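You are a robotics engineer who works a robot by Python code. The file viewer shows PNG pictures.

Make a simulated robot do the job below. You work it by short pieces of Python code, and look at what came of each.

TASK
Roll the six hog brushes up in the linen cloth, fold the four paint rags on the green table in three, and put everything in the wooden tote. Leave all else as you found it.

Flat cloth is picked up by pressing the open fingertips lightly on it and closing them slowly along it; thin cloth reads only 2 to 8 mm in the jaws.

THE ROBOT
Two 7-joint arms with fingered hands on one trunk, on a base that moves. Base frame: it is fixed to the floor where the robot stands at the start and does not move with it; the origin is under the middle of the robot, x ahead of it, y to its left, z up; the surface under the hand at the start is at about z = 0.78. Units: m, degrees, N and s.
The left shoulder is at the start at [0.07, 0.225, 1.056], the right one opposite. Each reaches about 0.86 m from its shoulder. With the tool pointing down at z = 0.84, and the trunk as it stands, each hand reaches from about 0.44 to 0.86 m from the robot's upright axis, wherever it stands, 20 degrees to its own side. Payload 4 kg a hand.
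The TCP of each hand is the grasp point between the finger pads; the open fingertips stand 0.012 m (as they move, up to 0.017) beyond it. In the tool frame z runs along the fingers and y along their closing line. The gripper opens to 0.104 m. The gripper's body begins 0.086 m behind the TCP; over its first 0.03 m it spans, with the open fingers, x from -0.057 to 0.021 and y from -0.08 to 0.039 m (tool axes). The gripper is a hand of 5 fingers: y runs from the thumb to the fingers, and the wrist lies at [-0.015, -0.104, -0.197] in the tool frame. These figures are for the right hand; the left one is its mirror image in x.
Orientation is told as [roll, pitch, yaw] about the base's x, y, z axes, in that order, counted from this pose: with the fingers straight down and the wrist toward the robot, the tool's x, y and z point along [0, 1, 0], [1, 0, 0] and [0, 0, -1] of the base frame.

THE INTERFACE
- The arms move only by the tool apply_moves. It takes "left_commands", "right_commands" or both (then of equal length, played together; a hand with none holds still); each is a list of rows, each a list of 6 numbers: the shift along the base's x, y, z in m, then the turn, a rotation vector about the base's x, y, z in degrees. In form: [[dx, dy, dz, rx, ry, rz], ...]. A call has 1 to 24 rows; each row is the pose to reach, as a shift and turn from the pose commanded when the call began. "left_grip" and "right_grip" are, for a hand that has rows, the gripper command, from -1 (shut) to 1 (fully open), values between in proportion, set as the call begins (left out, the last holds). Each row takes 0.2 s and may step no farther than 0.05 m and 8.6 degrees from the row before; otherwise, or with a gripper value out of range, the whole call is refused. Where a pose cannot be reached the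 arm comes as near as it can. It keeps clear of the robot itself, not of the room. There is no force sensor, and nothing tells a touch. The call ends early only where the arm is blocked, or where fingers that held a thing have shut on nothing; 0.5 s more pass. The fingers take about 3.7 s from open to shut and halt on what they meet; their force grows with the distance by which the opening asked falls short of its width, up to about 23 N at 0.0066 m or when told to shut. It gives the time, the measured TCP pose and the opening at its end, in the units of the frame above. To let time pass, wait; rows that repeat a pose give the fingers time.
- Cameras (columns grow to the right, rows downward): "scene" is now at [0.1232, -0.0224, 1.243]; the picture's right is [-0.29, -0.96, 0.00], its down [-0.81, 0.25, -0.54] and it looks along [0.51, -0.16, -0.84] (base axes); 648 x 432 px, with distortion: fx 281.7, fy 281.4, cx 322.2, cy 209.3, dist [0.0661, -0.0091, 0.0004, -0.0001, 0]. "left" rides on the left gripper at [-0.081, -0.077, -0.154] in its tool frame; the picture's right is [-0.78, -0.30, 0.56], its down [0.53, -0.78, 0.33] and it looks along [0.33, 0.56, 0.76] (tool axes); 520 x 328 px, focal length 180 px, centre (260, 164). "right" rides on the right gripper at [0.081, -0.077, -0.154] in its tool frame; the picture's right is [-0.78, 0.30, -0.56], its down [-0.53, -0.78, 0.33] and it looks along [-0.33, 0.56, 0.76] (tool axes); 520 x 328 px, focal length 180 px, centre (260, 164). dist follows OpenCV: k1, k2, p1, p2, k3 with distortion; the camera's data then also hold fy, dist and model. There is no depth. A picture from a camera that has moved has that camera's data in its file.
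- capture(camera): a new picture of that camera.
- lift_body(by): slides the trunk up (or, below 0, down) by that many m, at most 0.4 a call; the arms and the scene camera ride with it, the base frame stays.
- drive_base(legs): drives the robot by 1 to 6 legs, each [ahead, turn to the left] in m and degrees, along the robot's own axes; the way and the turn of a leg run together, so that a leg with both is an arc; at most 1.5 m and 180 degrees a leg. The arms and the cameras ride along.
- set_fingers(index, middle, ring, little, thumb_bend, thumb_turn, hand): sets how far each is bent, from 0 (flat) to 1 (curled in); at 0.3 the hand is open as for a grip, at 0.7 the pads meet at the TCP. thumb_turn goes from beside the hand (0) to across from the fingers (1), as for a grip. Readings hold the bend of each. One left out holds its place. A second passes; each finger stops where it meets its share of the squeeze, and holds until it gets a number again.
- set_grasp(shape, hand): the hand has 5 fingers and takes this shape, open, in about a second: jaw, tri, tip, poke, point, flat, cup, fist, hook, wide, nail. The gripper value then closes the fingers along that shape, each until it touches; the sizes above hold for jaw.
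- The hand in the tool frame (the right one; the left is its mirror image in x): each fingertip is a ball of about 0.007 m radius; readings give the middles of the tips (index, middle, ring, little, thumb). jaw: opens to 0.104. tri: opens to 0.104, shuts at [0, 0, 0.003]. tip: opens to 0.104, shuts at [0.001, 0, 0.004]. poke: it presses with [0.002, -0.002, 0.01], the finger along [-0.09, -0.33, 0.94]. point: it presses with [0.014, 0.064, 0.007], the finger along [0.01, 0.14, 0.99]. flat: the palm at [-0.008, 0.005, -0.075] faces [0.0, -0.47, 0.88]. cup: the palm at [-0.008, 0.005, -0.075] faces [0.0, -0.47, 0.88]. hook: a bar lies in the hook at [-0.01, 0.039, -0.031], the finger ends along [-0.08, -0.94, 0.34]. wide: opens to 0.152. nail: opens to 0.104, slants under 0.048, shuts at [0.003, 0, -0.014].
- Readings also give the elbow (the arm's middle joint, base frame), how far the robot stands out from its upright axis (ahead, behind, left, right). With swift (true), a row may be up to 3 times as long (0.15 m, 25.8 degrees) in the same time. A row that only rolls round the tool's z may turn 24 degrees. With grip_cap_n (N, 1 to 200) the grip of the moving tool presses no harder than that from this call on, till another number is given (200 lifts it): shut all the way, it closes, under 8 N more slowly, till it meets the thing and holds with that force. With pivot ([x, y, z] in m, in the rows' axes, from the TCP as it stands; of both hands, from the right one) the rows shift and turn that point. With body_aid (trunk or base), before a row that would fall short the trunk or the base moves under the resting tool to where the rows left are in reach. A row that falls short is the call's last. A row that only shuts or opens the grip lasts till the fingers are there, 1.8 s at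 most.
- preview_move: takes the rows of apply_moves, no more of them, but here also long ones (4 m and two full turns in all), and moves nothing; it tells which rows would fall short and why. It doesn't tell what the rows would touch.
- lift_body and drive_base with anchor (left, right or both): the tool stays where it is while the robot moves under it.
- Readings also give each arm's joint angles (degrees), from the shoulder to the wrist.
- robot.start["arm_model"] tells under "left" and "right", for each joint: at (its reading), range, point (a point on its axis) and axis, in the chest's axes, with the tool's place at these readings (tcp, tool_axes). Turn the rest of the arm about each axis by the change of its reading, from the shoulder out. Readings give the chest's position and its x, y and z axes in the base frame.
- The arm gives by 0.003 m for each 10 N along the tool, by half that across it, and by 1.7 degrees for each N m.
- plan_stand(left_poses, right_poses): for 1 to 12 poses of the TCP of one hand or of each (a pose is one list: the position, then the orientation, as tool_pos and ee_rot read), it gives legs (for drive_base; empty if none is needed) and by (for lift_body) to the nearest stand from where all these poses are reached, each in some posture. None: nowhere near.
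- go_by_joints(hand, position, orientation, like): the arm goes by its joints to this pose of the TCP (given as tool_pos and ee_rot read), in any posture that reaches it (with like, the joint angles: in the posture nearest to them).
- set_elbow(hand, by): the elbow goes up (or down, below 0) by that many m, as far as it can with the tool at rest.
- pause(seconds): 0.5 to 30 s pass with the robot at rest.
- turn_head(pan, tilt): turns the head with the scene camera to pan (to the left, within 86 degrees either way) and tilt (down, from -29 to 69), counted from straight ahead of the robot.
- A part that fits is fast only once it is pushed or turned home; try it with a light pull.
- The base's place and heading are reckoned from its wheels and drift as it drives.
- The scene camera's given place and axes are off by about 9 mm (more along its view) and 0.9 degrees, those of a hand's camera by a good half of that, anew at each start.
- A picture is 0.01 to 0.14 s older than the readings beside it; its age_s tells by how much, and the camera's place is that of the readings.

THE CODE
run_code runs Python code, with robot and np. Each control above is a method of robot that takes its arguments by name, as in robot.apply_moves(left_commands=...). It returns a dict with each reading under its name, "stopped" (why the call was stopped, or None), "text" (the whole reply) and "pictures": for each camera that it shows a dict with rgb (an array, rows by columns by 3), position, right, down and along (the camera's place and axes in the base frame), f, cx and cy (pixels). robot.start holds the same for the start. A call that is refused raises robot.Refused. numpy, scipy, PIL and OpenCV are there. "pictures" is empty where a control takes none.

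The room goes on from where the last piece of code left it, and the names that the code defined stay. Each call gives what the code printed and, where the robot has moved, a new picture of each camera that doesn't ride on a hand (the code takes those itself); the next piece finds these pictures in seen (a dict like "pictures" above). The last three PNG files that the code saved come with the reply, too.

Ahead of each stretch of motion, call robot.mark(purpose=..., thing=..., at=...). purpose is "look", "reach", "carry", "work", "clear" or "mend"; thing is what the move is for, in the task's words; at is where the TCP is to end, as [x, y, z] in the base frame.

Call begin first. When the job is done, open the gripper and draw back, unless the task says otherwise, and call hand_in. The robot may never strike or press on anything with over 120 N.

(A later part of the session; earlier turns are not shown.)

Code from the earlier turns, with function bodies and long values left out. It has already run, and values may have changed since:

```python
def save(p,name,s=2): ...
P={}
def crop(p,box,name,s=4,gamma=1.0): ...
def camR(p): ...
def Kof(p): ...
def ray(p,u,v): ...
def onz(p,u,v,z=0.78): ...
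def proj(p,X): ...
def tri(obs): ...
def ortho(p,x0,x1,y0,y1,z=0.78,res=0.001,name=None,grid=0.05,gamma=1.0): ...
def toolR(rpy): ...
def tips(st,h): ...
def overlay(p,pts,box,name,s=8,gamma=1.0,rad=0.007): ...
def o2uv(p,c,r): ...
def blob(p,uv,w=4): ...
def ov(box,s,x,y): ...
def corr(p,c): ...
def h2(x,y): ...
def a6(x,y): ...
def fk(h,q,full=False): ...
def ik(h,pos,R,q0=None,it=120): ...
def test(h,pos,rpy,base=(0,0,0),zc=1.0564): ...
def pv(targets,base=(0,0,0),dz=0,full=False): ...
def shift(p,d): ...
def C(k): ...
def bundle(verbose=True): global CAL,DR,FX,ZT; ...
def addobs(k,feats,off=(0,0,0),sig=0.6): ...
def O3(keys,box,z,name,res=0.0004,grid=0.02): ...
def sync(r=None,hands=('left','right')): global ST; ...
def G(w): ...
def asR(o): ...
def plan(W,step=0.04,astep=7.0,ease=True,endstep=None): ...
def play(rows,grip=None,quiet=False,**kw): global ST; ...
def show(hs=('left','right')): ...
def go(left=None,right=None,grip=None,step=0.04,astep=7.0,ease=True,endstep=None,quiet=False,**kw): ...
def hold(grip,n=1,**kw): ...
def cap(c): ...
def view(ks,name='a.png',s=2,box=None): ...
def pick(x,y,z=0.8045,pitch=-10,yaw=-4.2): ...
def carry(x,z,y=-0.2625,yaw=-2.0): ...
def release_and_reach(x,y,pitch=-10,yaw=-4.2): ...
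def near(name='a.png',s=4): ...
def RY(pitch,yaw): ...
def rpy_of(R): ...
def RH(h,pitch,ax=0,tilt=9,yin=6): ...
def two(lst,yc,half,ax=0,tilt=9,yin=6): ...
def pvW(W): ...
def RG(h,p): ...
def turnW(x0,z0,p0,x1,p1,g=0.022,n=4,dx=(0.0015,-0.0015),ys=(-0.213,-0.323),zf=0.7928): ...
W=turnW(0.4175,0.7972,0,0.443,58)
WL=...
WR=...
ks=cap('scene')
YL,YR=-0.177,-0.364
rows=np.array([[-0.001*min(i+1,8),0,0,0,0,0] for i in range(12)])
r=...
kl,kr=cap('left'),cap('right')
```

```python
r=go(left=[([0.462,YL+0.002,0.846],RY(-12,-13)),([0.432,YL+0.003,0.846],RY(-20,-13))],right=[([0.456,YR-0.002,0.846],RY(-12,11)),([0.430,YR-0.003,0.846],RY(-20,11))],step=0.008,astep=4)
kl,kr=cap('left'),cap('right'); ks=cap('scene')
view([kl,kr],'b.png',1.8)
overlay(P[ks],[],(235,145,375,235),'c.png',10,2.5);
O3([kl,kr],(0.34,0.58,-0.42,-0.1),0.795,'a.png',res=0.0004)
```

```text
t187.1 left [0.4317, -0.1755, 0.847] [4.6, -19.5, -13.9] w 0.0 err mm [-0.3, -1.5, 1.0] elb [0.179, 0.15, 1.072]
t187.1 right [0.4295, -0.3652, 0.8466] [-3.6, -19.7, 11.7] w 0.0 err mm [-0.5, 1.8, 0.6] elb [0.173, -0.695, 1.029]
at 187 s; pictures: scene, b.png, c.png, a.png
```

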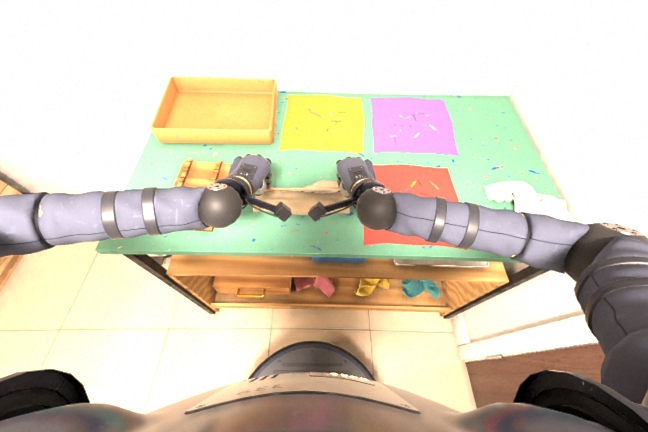

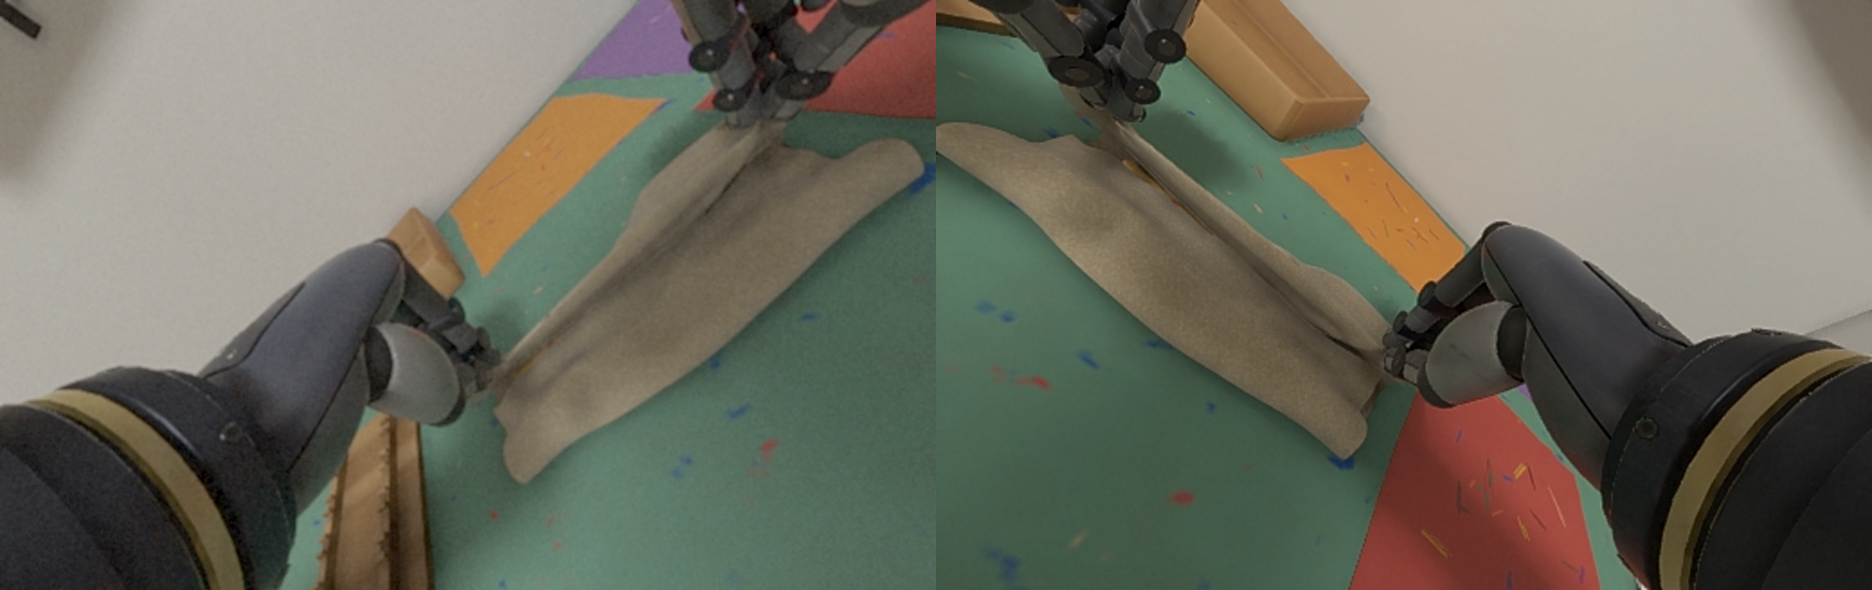

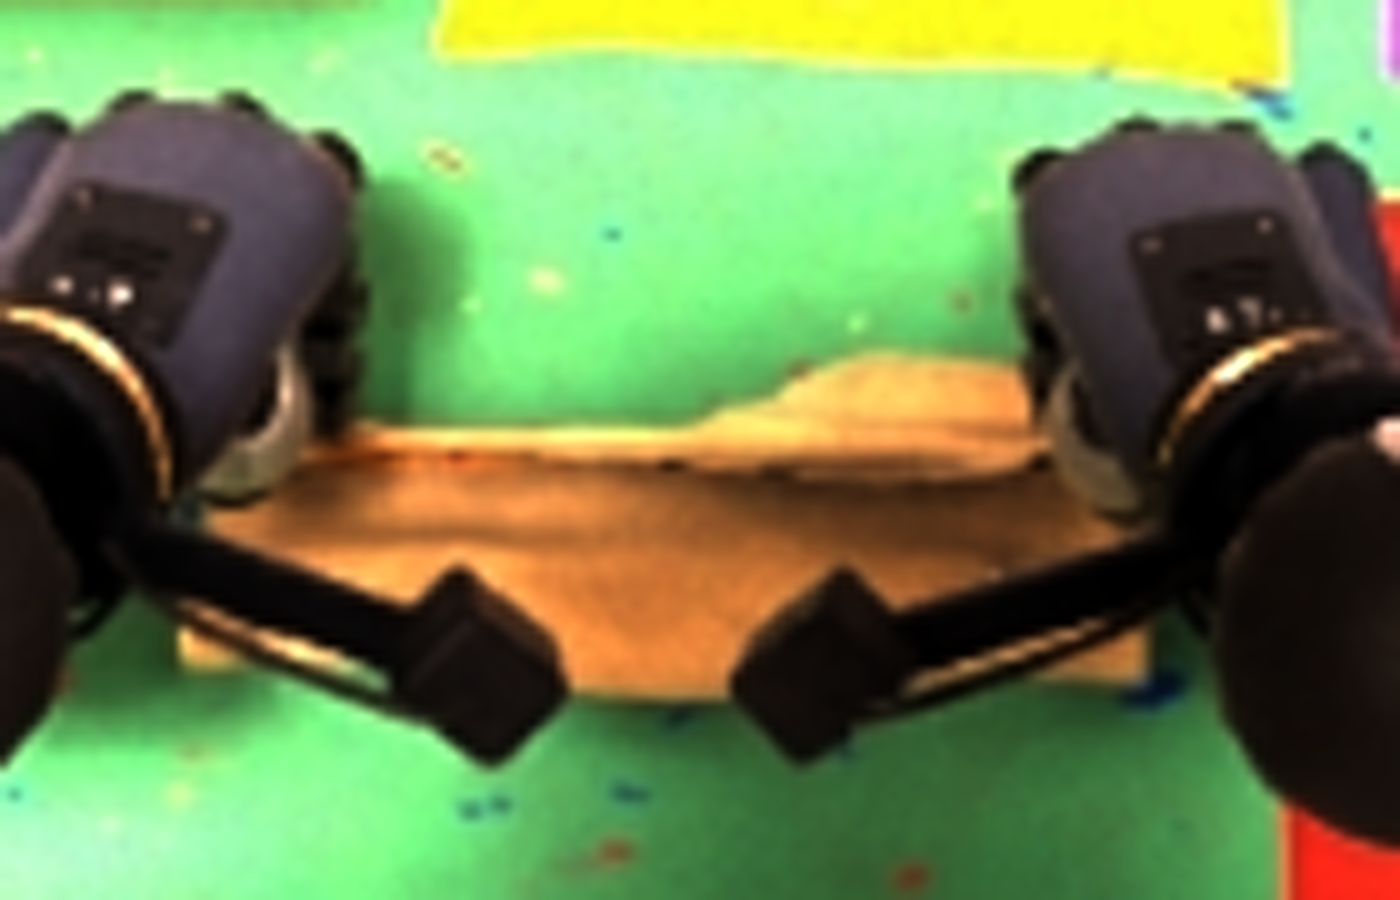

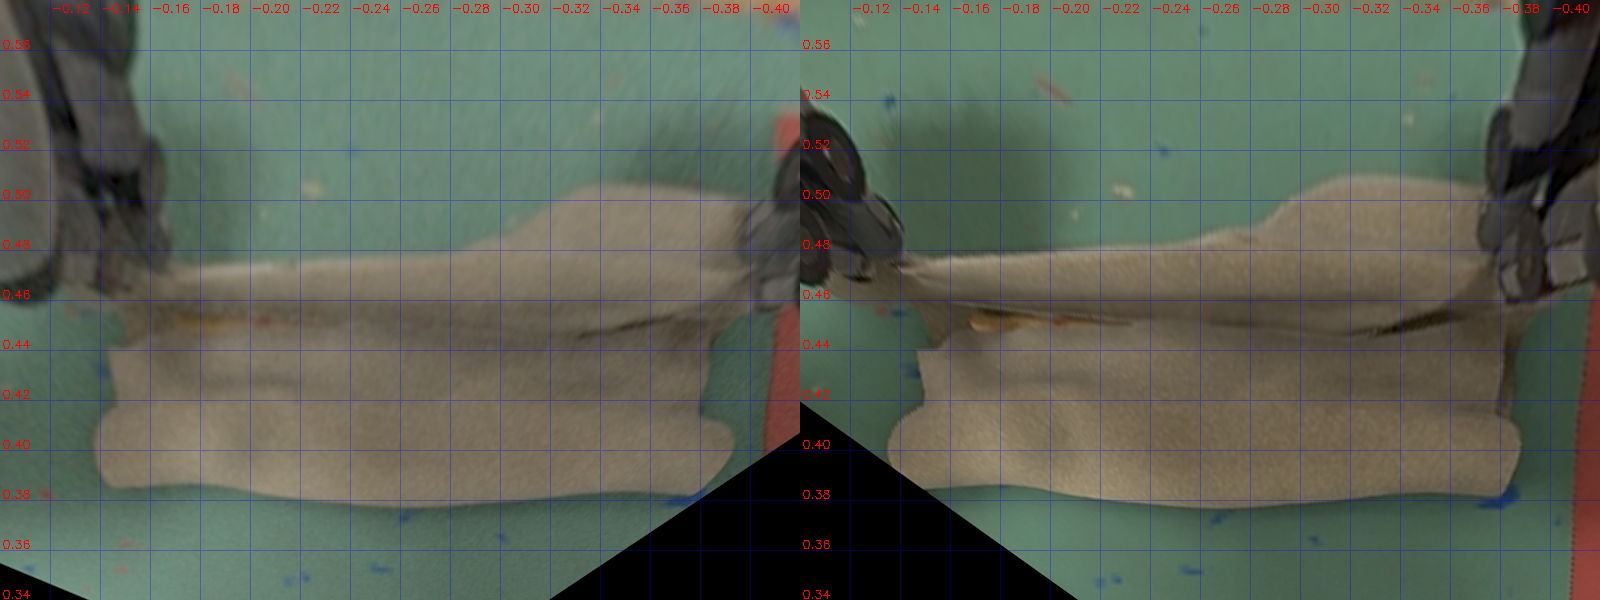

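```python
r=go(left=[([0.410,YL,0.838],RY(-24,-13)),([0.392,YL,0.826],RY(-28,-13))],right=[([0.409,YR,0.838],RY(-24,11)),([0.391,YR,0.826],RY(-28,11))],step=0.007,astep=4)
kl,kr=cap('left'),cap('right'); ks=cap('scene')
view([kl,kr],'b.png',1.8)
overlay(P[ks],[],(235,145,375,235),'c.png',10,2.5);
O3([kl,kr],(0.34,0.58,-0.42,-0.1),0.795,'a.png',res=0.0004)
```

```text
t189.3 left [0.3918, -0.1774, 0.8263] [6.7, -27.0, -14.6] w 0.0 err mm [-0.2, -0.4, 0.3] elb [0.152, 0.153, 1.04]
t189.3 right [0.3906, -0.3636, 0.8258] [-5.6, -27.2, 12.5] w 0.0 err mm [-0.4, 0.4, -0.2] elb [0.145, -0.699, 1.003]
at 189 s; pictures: scene, b.png, c.png, a.png
```

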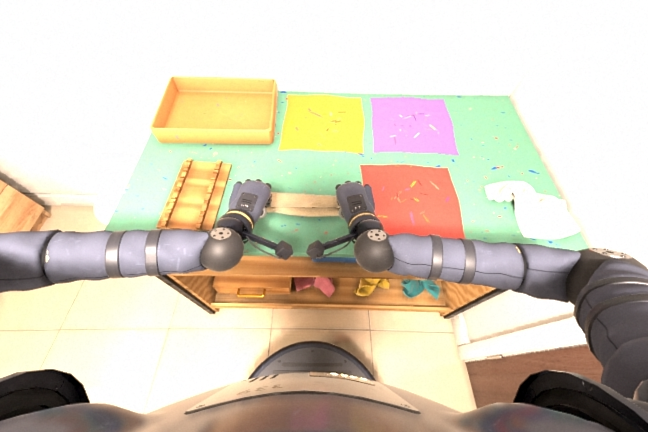

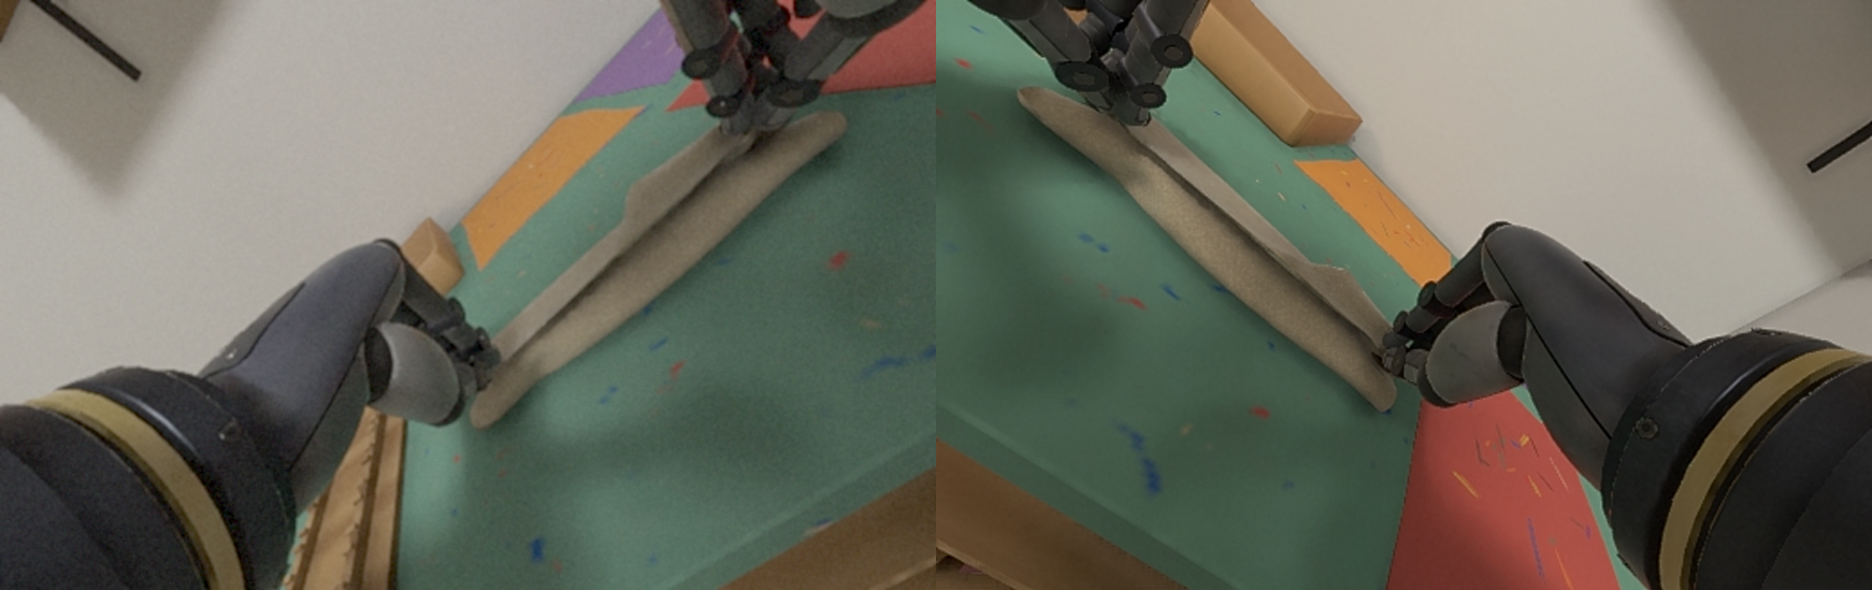

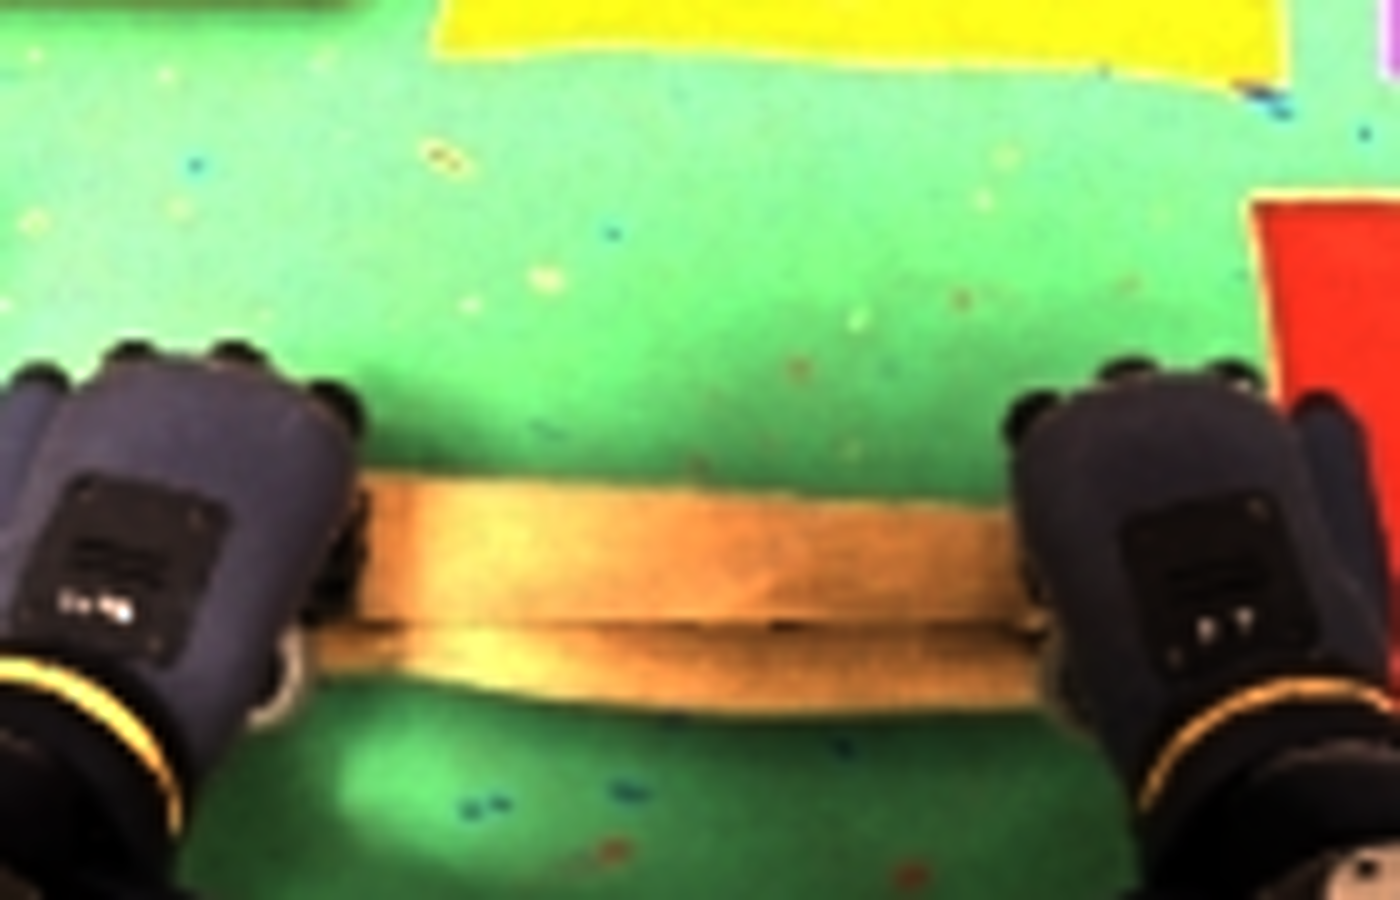

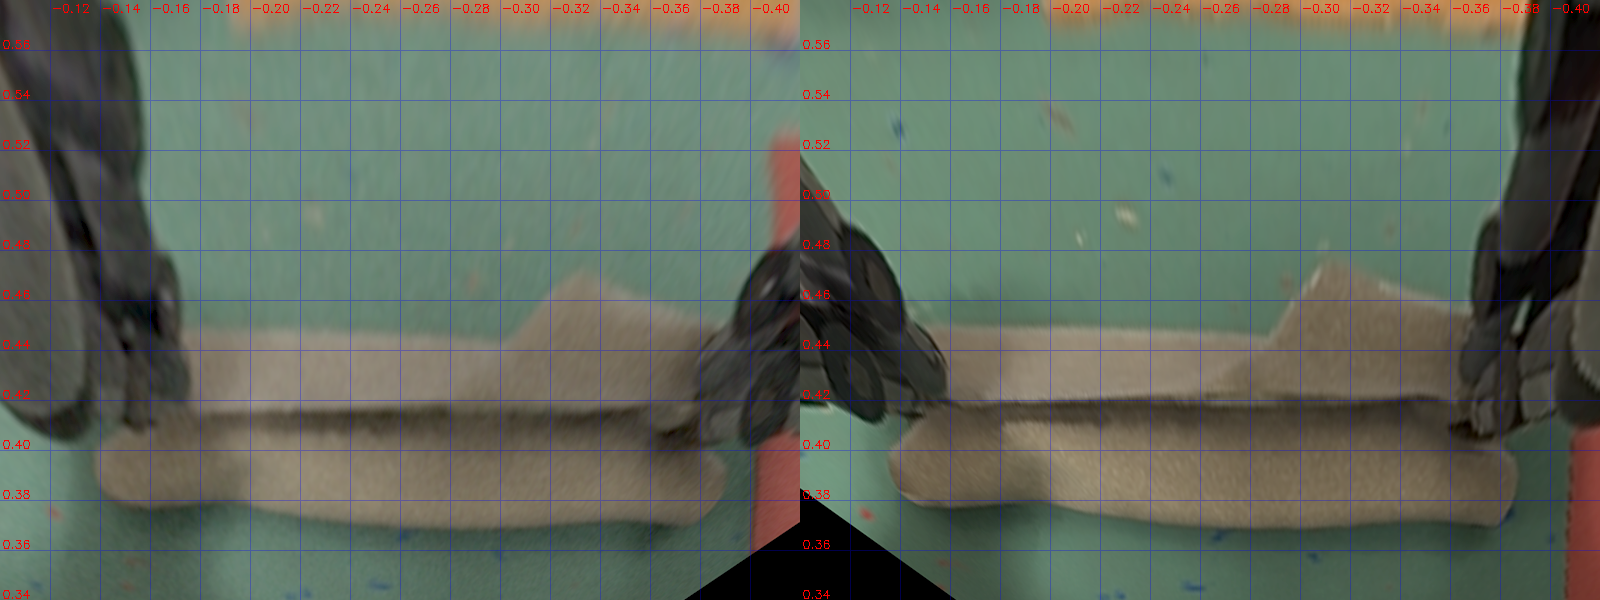

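```python
def sil(ks,y=-0.27):
    q=C(ks); im=q['rgb'].astype(int); u=int(round(proj(q,[0.41,y,0.8])[0,0]))
    col=im[:,u-2:u+3].mean(1); m=(col[:,0]>col[:,1]-2)
    rows=[v for v in range(160,245) if m[v]]
    return onz(q,u,min(rows)-0.5,0.803)[0].round(4),onz(q,u,max(rows)+0.5,0.79)[0].round(4)
print([sil(ks,y) for y in (-0.22,-0.27,-0.32)])
r=go(left=[([0.372,YL,0.819],RY(-28,-13)),([0.361,YL,0.801],RY(-28,-13))],right=[([0.370,YR,0.819],RY(-28,11)),([0.358,YR,0.801],RY(-28,11))],step=0.006,astep=4)
kl,kr=cap('left'),cap('right'); ks=cap('scene')
print([sil(ks,y) for y in (-0.22,-0.27,-0.32)])
view([kl,kr],'b.png',1.8)
overlay(P[ks],[],(235,160,375,250),'c.png',10,2.0);
```

```text
[(np.float64(0.4377), np.float64(0.2971)), (np.float64(0.435), np.float64(0.3738)), (np.float64(0.4323), np.float64(0.2972))]
t191.5 left [0.3612, -0.1773, 0.8009] [6.7, -27.0, -14.6] w 0.0 err mm [0.2, -0.3, -0.1] elb [0.139, 0.153, 1.027]
t191.5 right [0.3577, -0.3633, 0.8015] [-5.6, -27.2, 12.5] w 0.0 err mm [-0.3, 0.7, 0.5] elb [0.126, -0.7, 0.988]
[(np.float64(0.4223), np.float64(0.3565)), (np.float64(0.4166), np.float64(0.3511)), (np.float64(0.414), np.float64(0.3514))]
at 192 s; pictures: scene, b.png, c.png
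```

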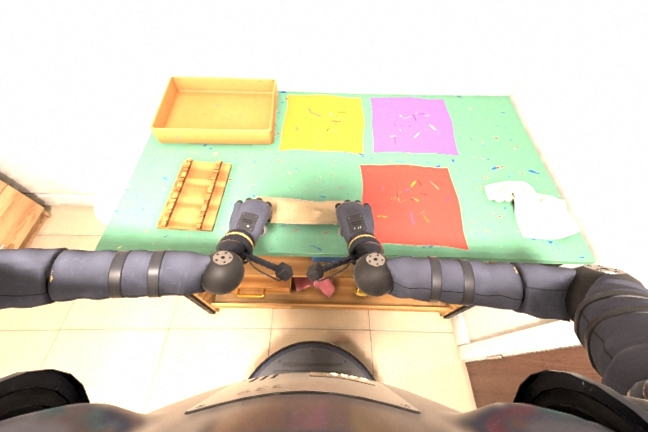

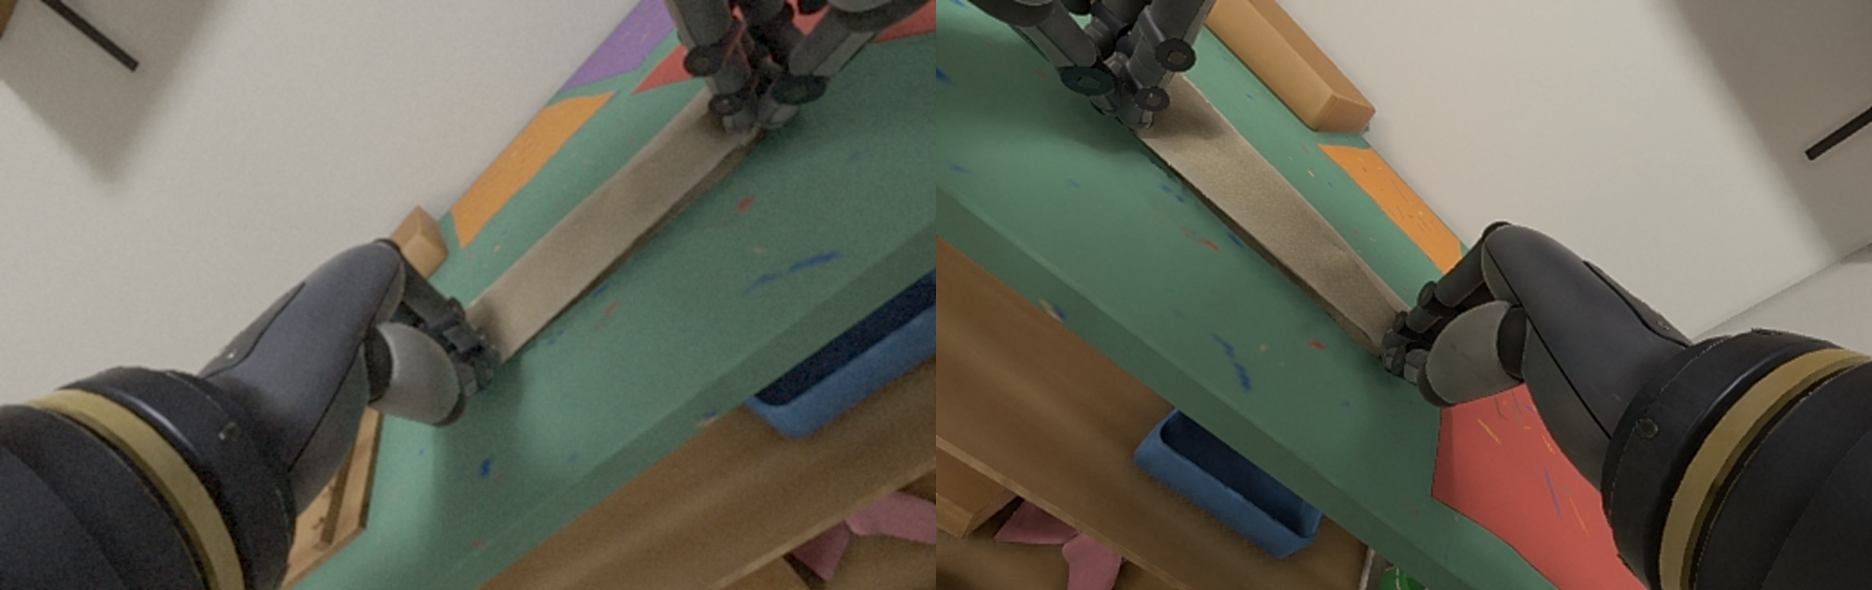

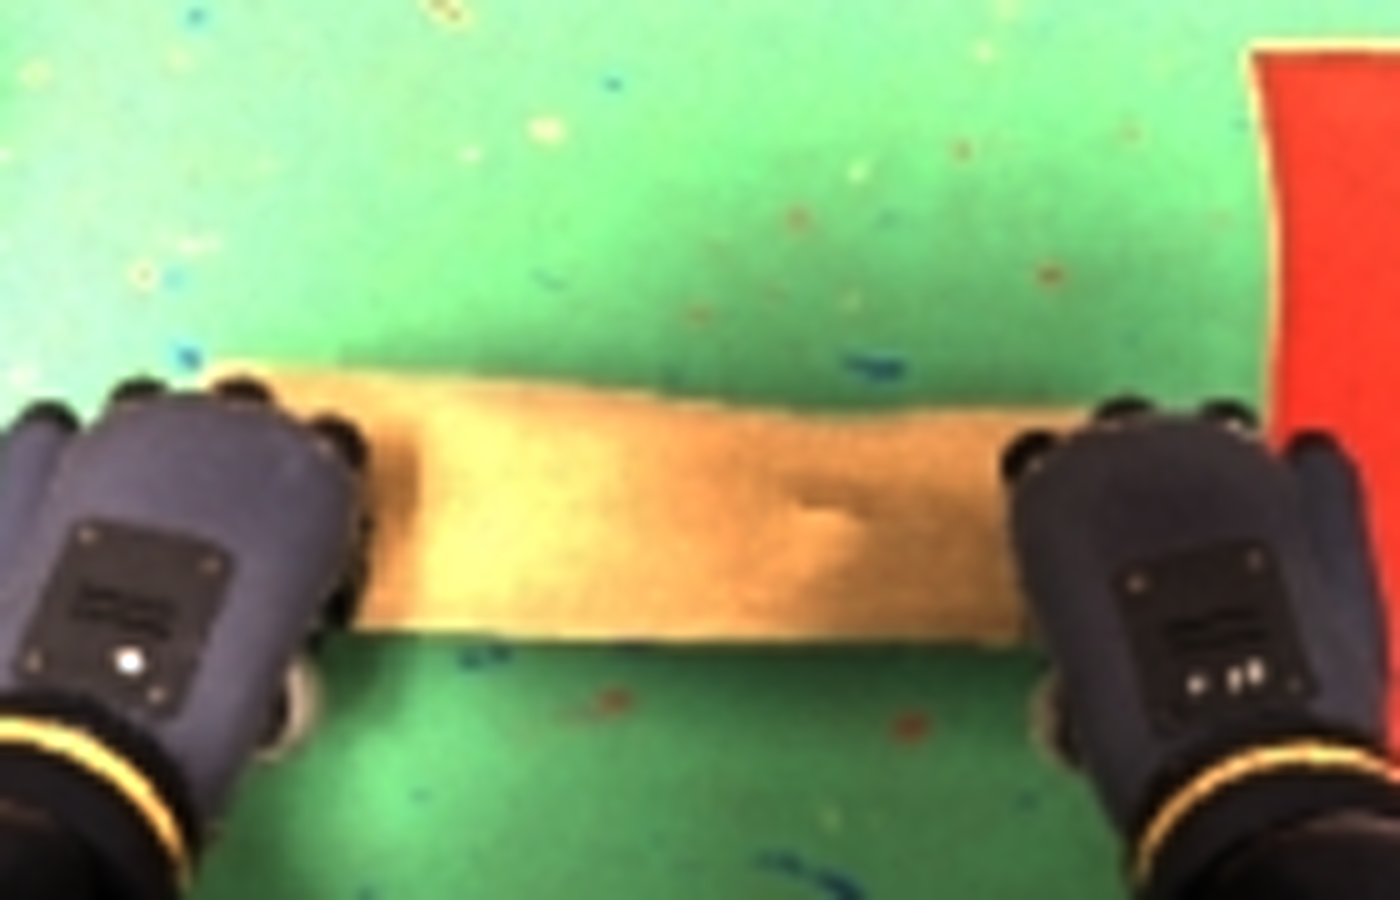

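```python
robot.mark(purpose='clear',thing='linen cloth',at=[0.335,YL,0.845])
r=hold({'left':G(0.016),'right':G(0.016)})
r=go(left=[([0.343,YL,0.81],RY(-26,-13)),([0.335,YL+0.01,0.845],RY(-12,-13))],right=[([0.340,YR,0.81],RY(-26,11)),([0.332,YR-0.01,0.845],RY(-12,11))],step=0.015)
kl,kr=cap('left'),cap('right'); ks=cap('scene')
view([kl,kr],'b.png',1.8)
overlay(P[ks],[],(235,160,375,250),'c.png',10,2.0);
O3([kl,kr],(0.28,0.50,-0.42,-0.1),0.79,'a.png',res=0.0004)
```

```text
t192.7 left [0.3613, -0.1769, 0.801] [6.7, -27.0, -14.6] w 0.0157 err mm [0.3, 0.1, 0.0] elb [0.139, 0.153, 1.027]
t192.7 right [0.3581, -0.3641, 0.8015] [-5.7, -27.2, 12.5] w 0.0158 err mm [0.1, -0.1, 0.5] elb [0.126, -0.7, 0.988]
t194.4 left [0.3349, -0.1667, 0.8454] [2.6, -11.5, -13.3] w 0.0154 err mm [-0.1, 0.3, 0.4] elb [0.151, 0.174, 1.071]
t194.4 right [0.3322, -0.3737, 0.8449] [-2.3, -11.7, 11.4] w 0.0155 err mm [0.2, 0.3, -0.1] elb [0.144, -0.7149, 1.02]
at 194 s; pictures: scene, b.png, c.png, a.png
```

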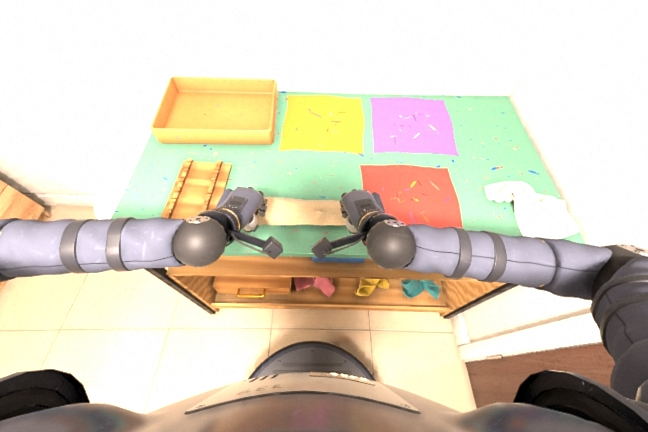

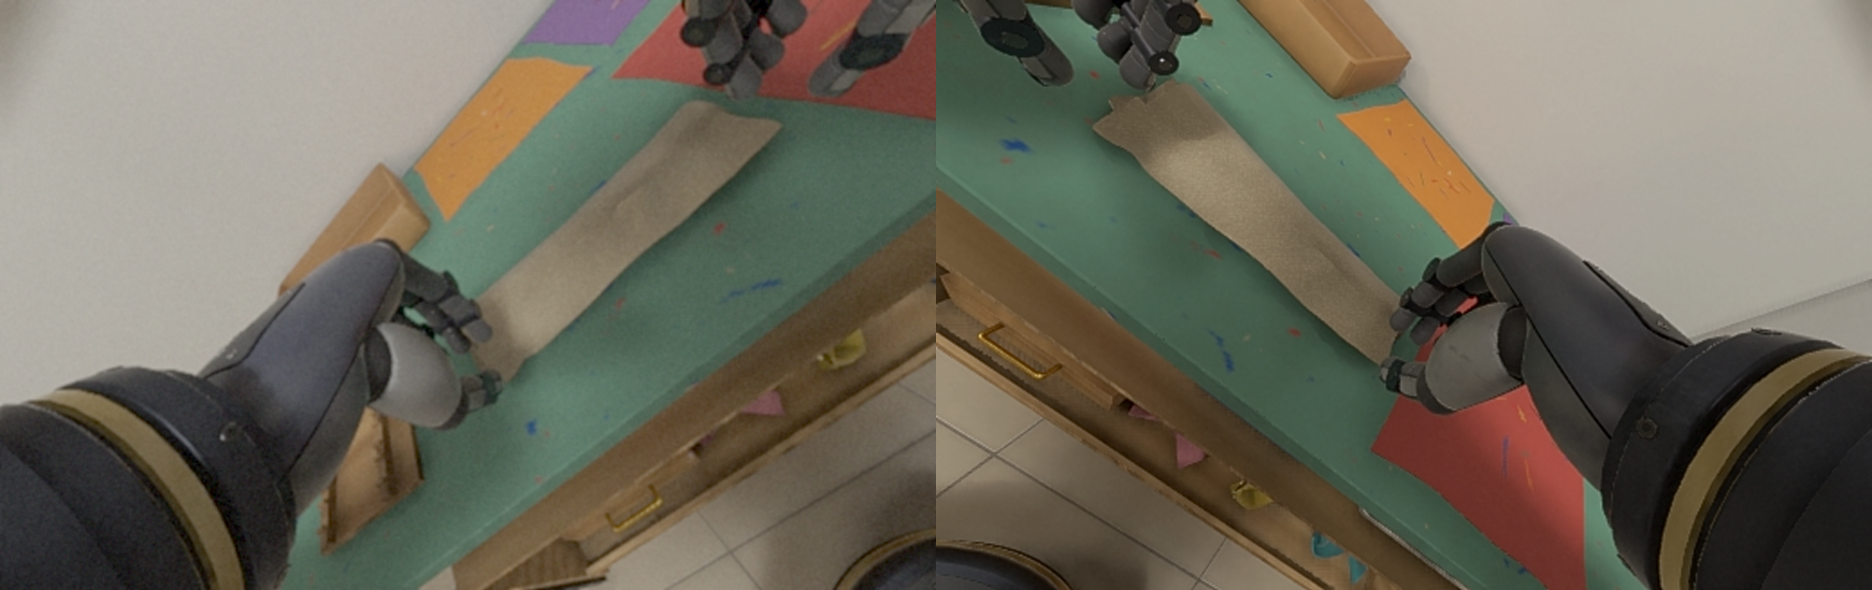

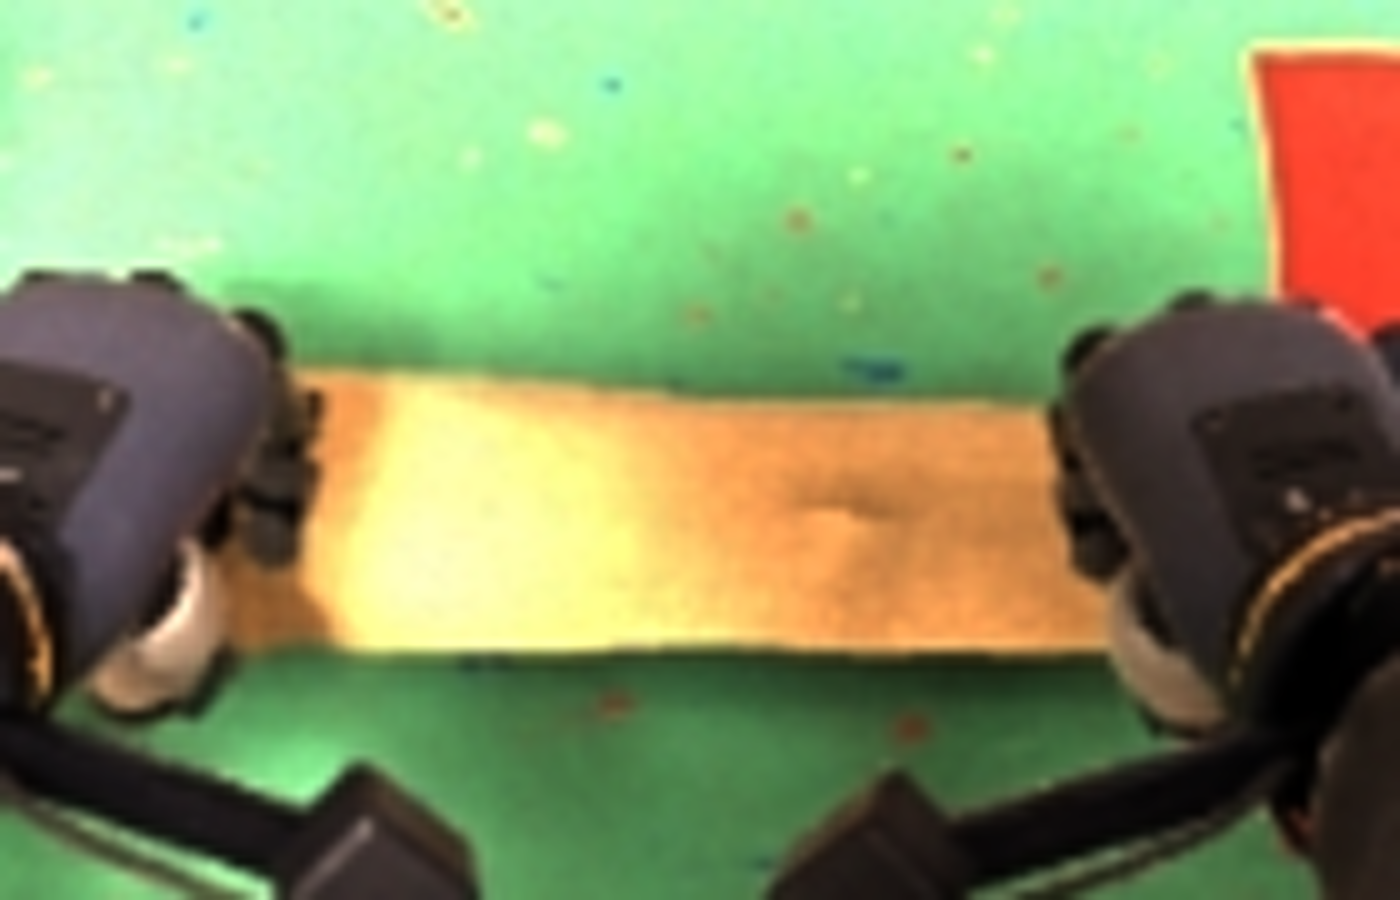

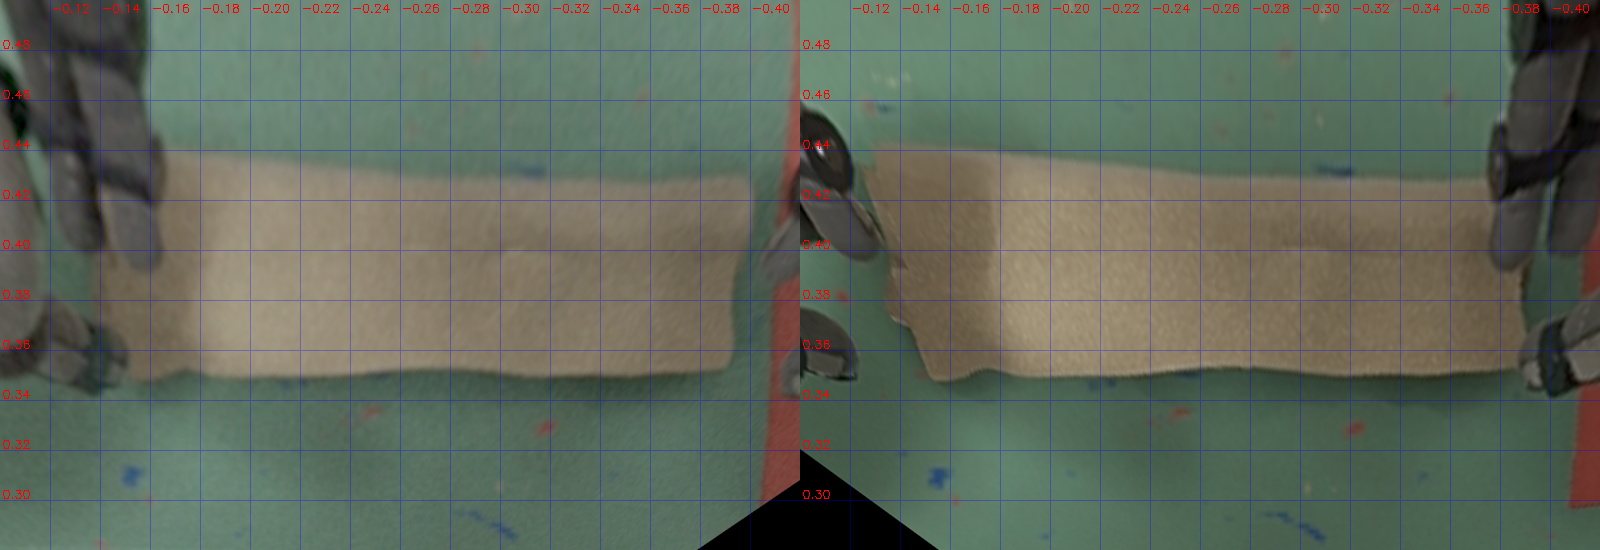

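```python
robot.mark(purpose='work',thing='linen cloth',at=[0.31,-0.195,0.808])
def RF(h,p): return RH(h,p,-1,7,7)
# middle fingertip offset from TCP at opening .05, pitch 10 is about (+0.031, -0.011)
yl,yr=-0.190,-0.342
r=go(left=[([0.355,yl,0.832],RF('left',8)),([0.355,yl,0.815],RF('left',10))],right=[([0.353,yr,0.832],RF('right',8)),([0.353,yr,0.815],RF('right',10))],grip={'left':G(0.05),'right':G(0.05)},step=0.008,astep=4,endstep=0.004)
print(tips(r,'left').round(4)[[0,1,2,4]],tips(r,'right').round(4)[[0,1,2,4]])
kl,kr=cap('left'),cap('right')
view([kl,kr],'c.png',1.8)
r=go(left=[([0.335,yl,0.8115],RF('left',10)),([0.308,yl,0.806],RF('left',10))],right=[([0.333,yr,0.8115],RF('right',10)),([0.306,yr,0.806],RF('right',10))],step=0.007)
kl,kr=cap('left'),cap('right')
view([kl,kr],'b.png',1.8)
O3([kl,kr],(0.28,0.50,-0.42,-0.1),0.79,'a.png',res=0.0004)
```

```text
t196.6 left [0.3552, -0.19, 0.8148] [-8.3, 9.0, -8.0] w 0.0494 err mm [0.2, 0.0, -0.2] elb [0.183, 0.15, 1.076]
t196.6 right [0.353, -0.3418, 0.8147] [8.2, 9.3, 6.0] w 0.0491 err mm [0.0, 0.2, -0.3] elb [0.175, -0.682, 1.018]
[[ 0.386  -0.2013  0.8062]
 [ 0.3868 -0.1838  0.8045]
 [ 0.3896 -0.1675  0.8062]
 [ 0.3221 -0.1859  0.8171]] [[ 0.3832 -0.3318  0.8061]
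 [ 0.3847 -0.3489  0.8037]
 [ 0.3872 -0.3653  0.8046]
 [ 0.3198 -0.3449  0.8168]]
t198.8 left [0.3076, -0.1899, 0.8057] [-8.3, 9.0, -8.0] w 0.0494 err mm [-0.4, 0.1, -0.3] elb [0.164, 0.159, 1.065]
t198.8 right [0.3059, -0.3423, 0.8063] [8.2, 9.2, 6.0] w 0.0491 err mm [-0.1, -0.3, 0.3] elb [0.156, -0.692, 1.009]
at 199 s; pictures: scene, c.png, b.png, a.png
```

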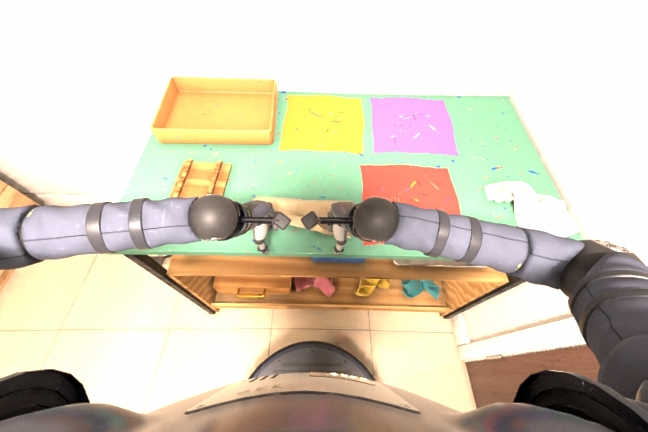

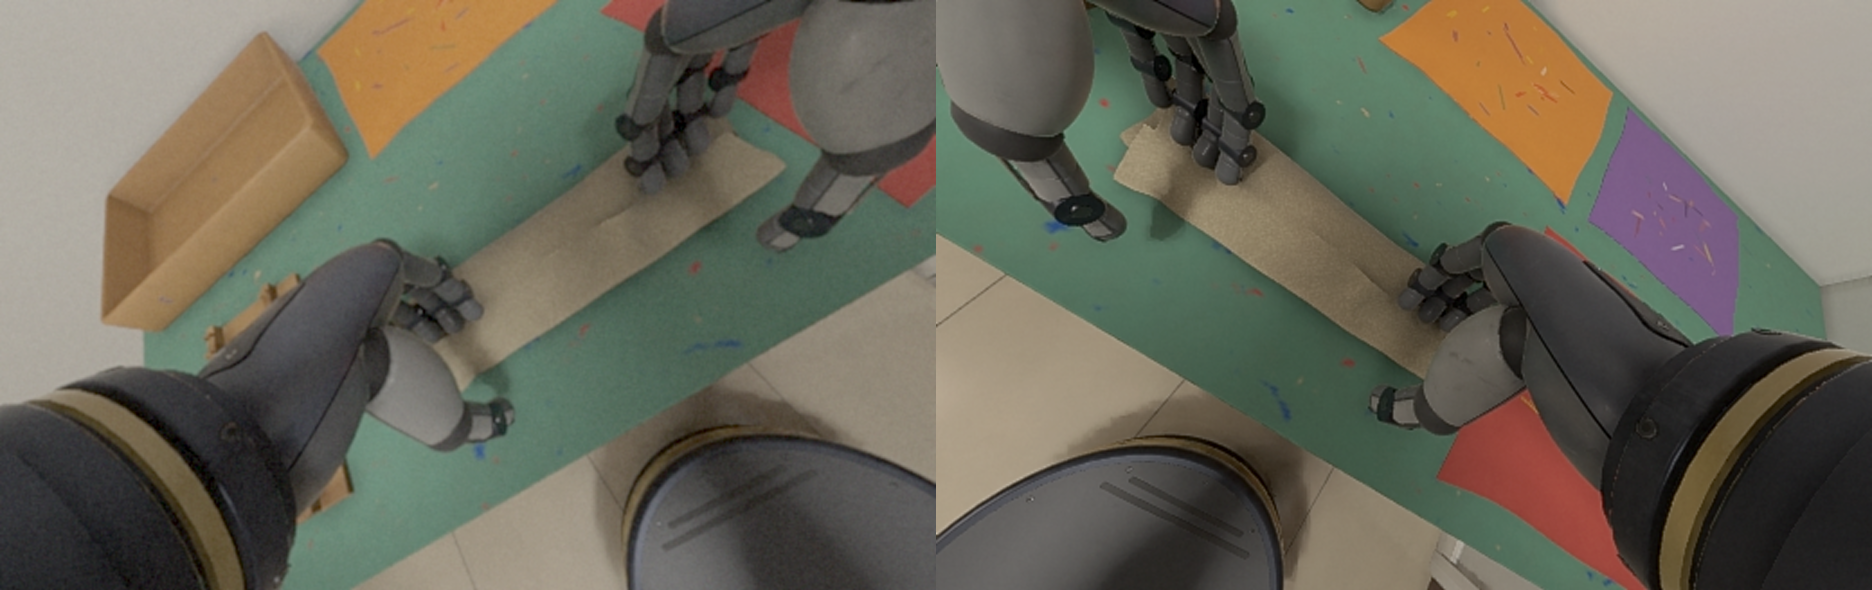

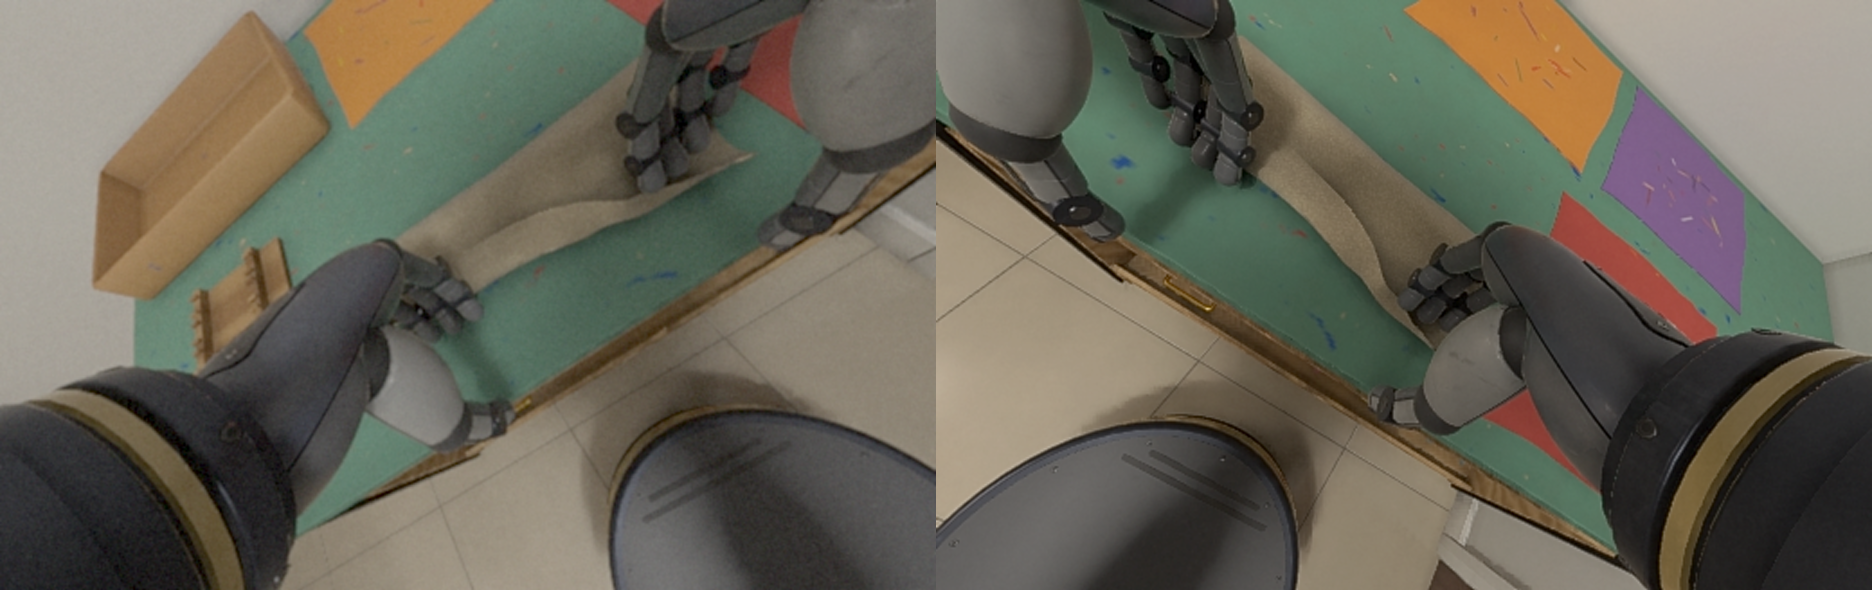

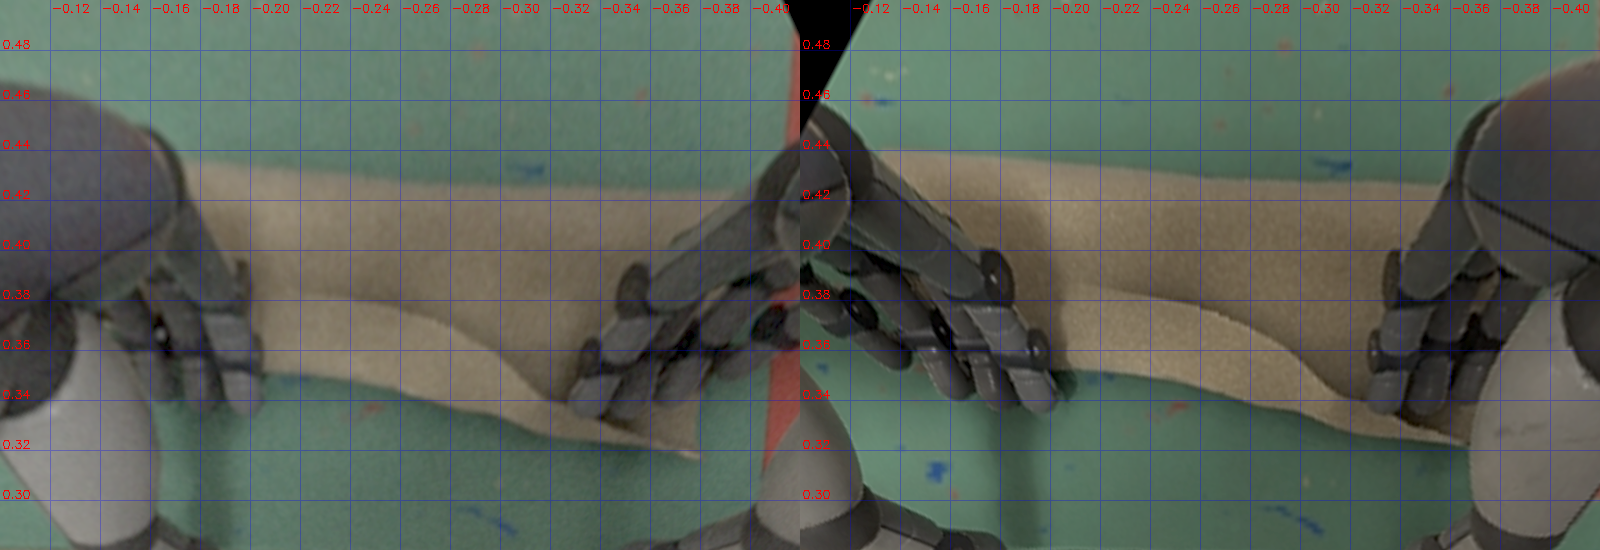

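```python
r=go(left=[([0.312,-0.16,0.83],RF('left',8)),([0.33,-0.10,0.85],RF('left',5)),([0.35,-0.04,0.87],RF('left',0))],
     right=[([0.304,-0.315,0.8055],RF('right',10)),([0.306,-0.265,0.8055],RF('right',10)),([0.304,-0.205,0.8055],RF('right',10))],step=0.012)
kl,kr=cap('left'),cap('right'); ks=cap('scene')
view([kl,kr],'b.png',1.8)
O3([kl,kr],(0.28,0.50,-0.42,-0.1),0.79,'a.png',res=0.0004)
```

```text
t202.3 left [0.3497, -0.0395, 0.87] [-7.0, -0.8, -8.0] w 0.0494 err mm [-0.3, 0.5, 0.0] elb [0.064, 0.247, 1.151]
t202.3 right [0.304, -0.2047, 0.8052] [8.2, 9.3, 6.0] w 0.0491 err mm [0.0, 0.3, -0.3] elb [0.198, -0.562, 0.98]
at 202 s; pictures: scene, b.png, a.png
```

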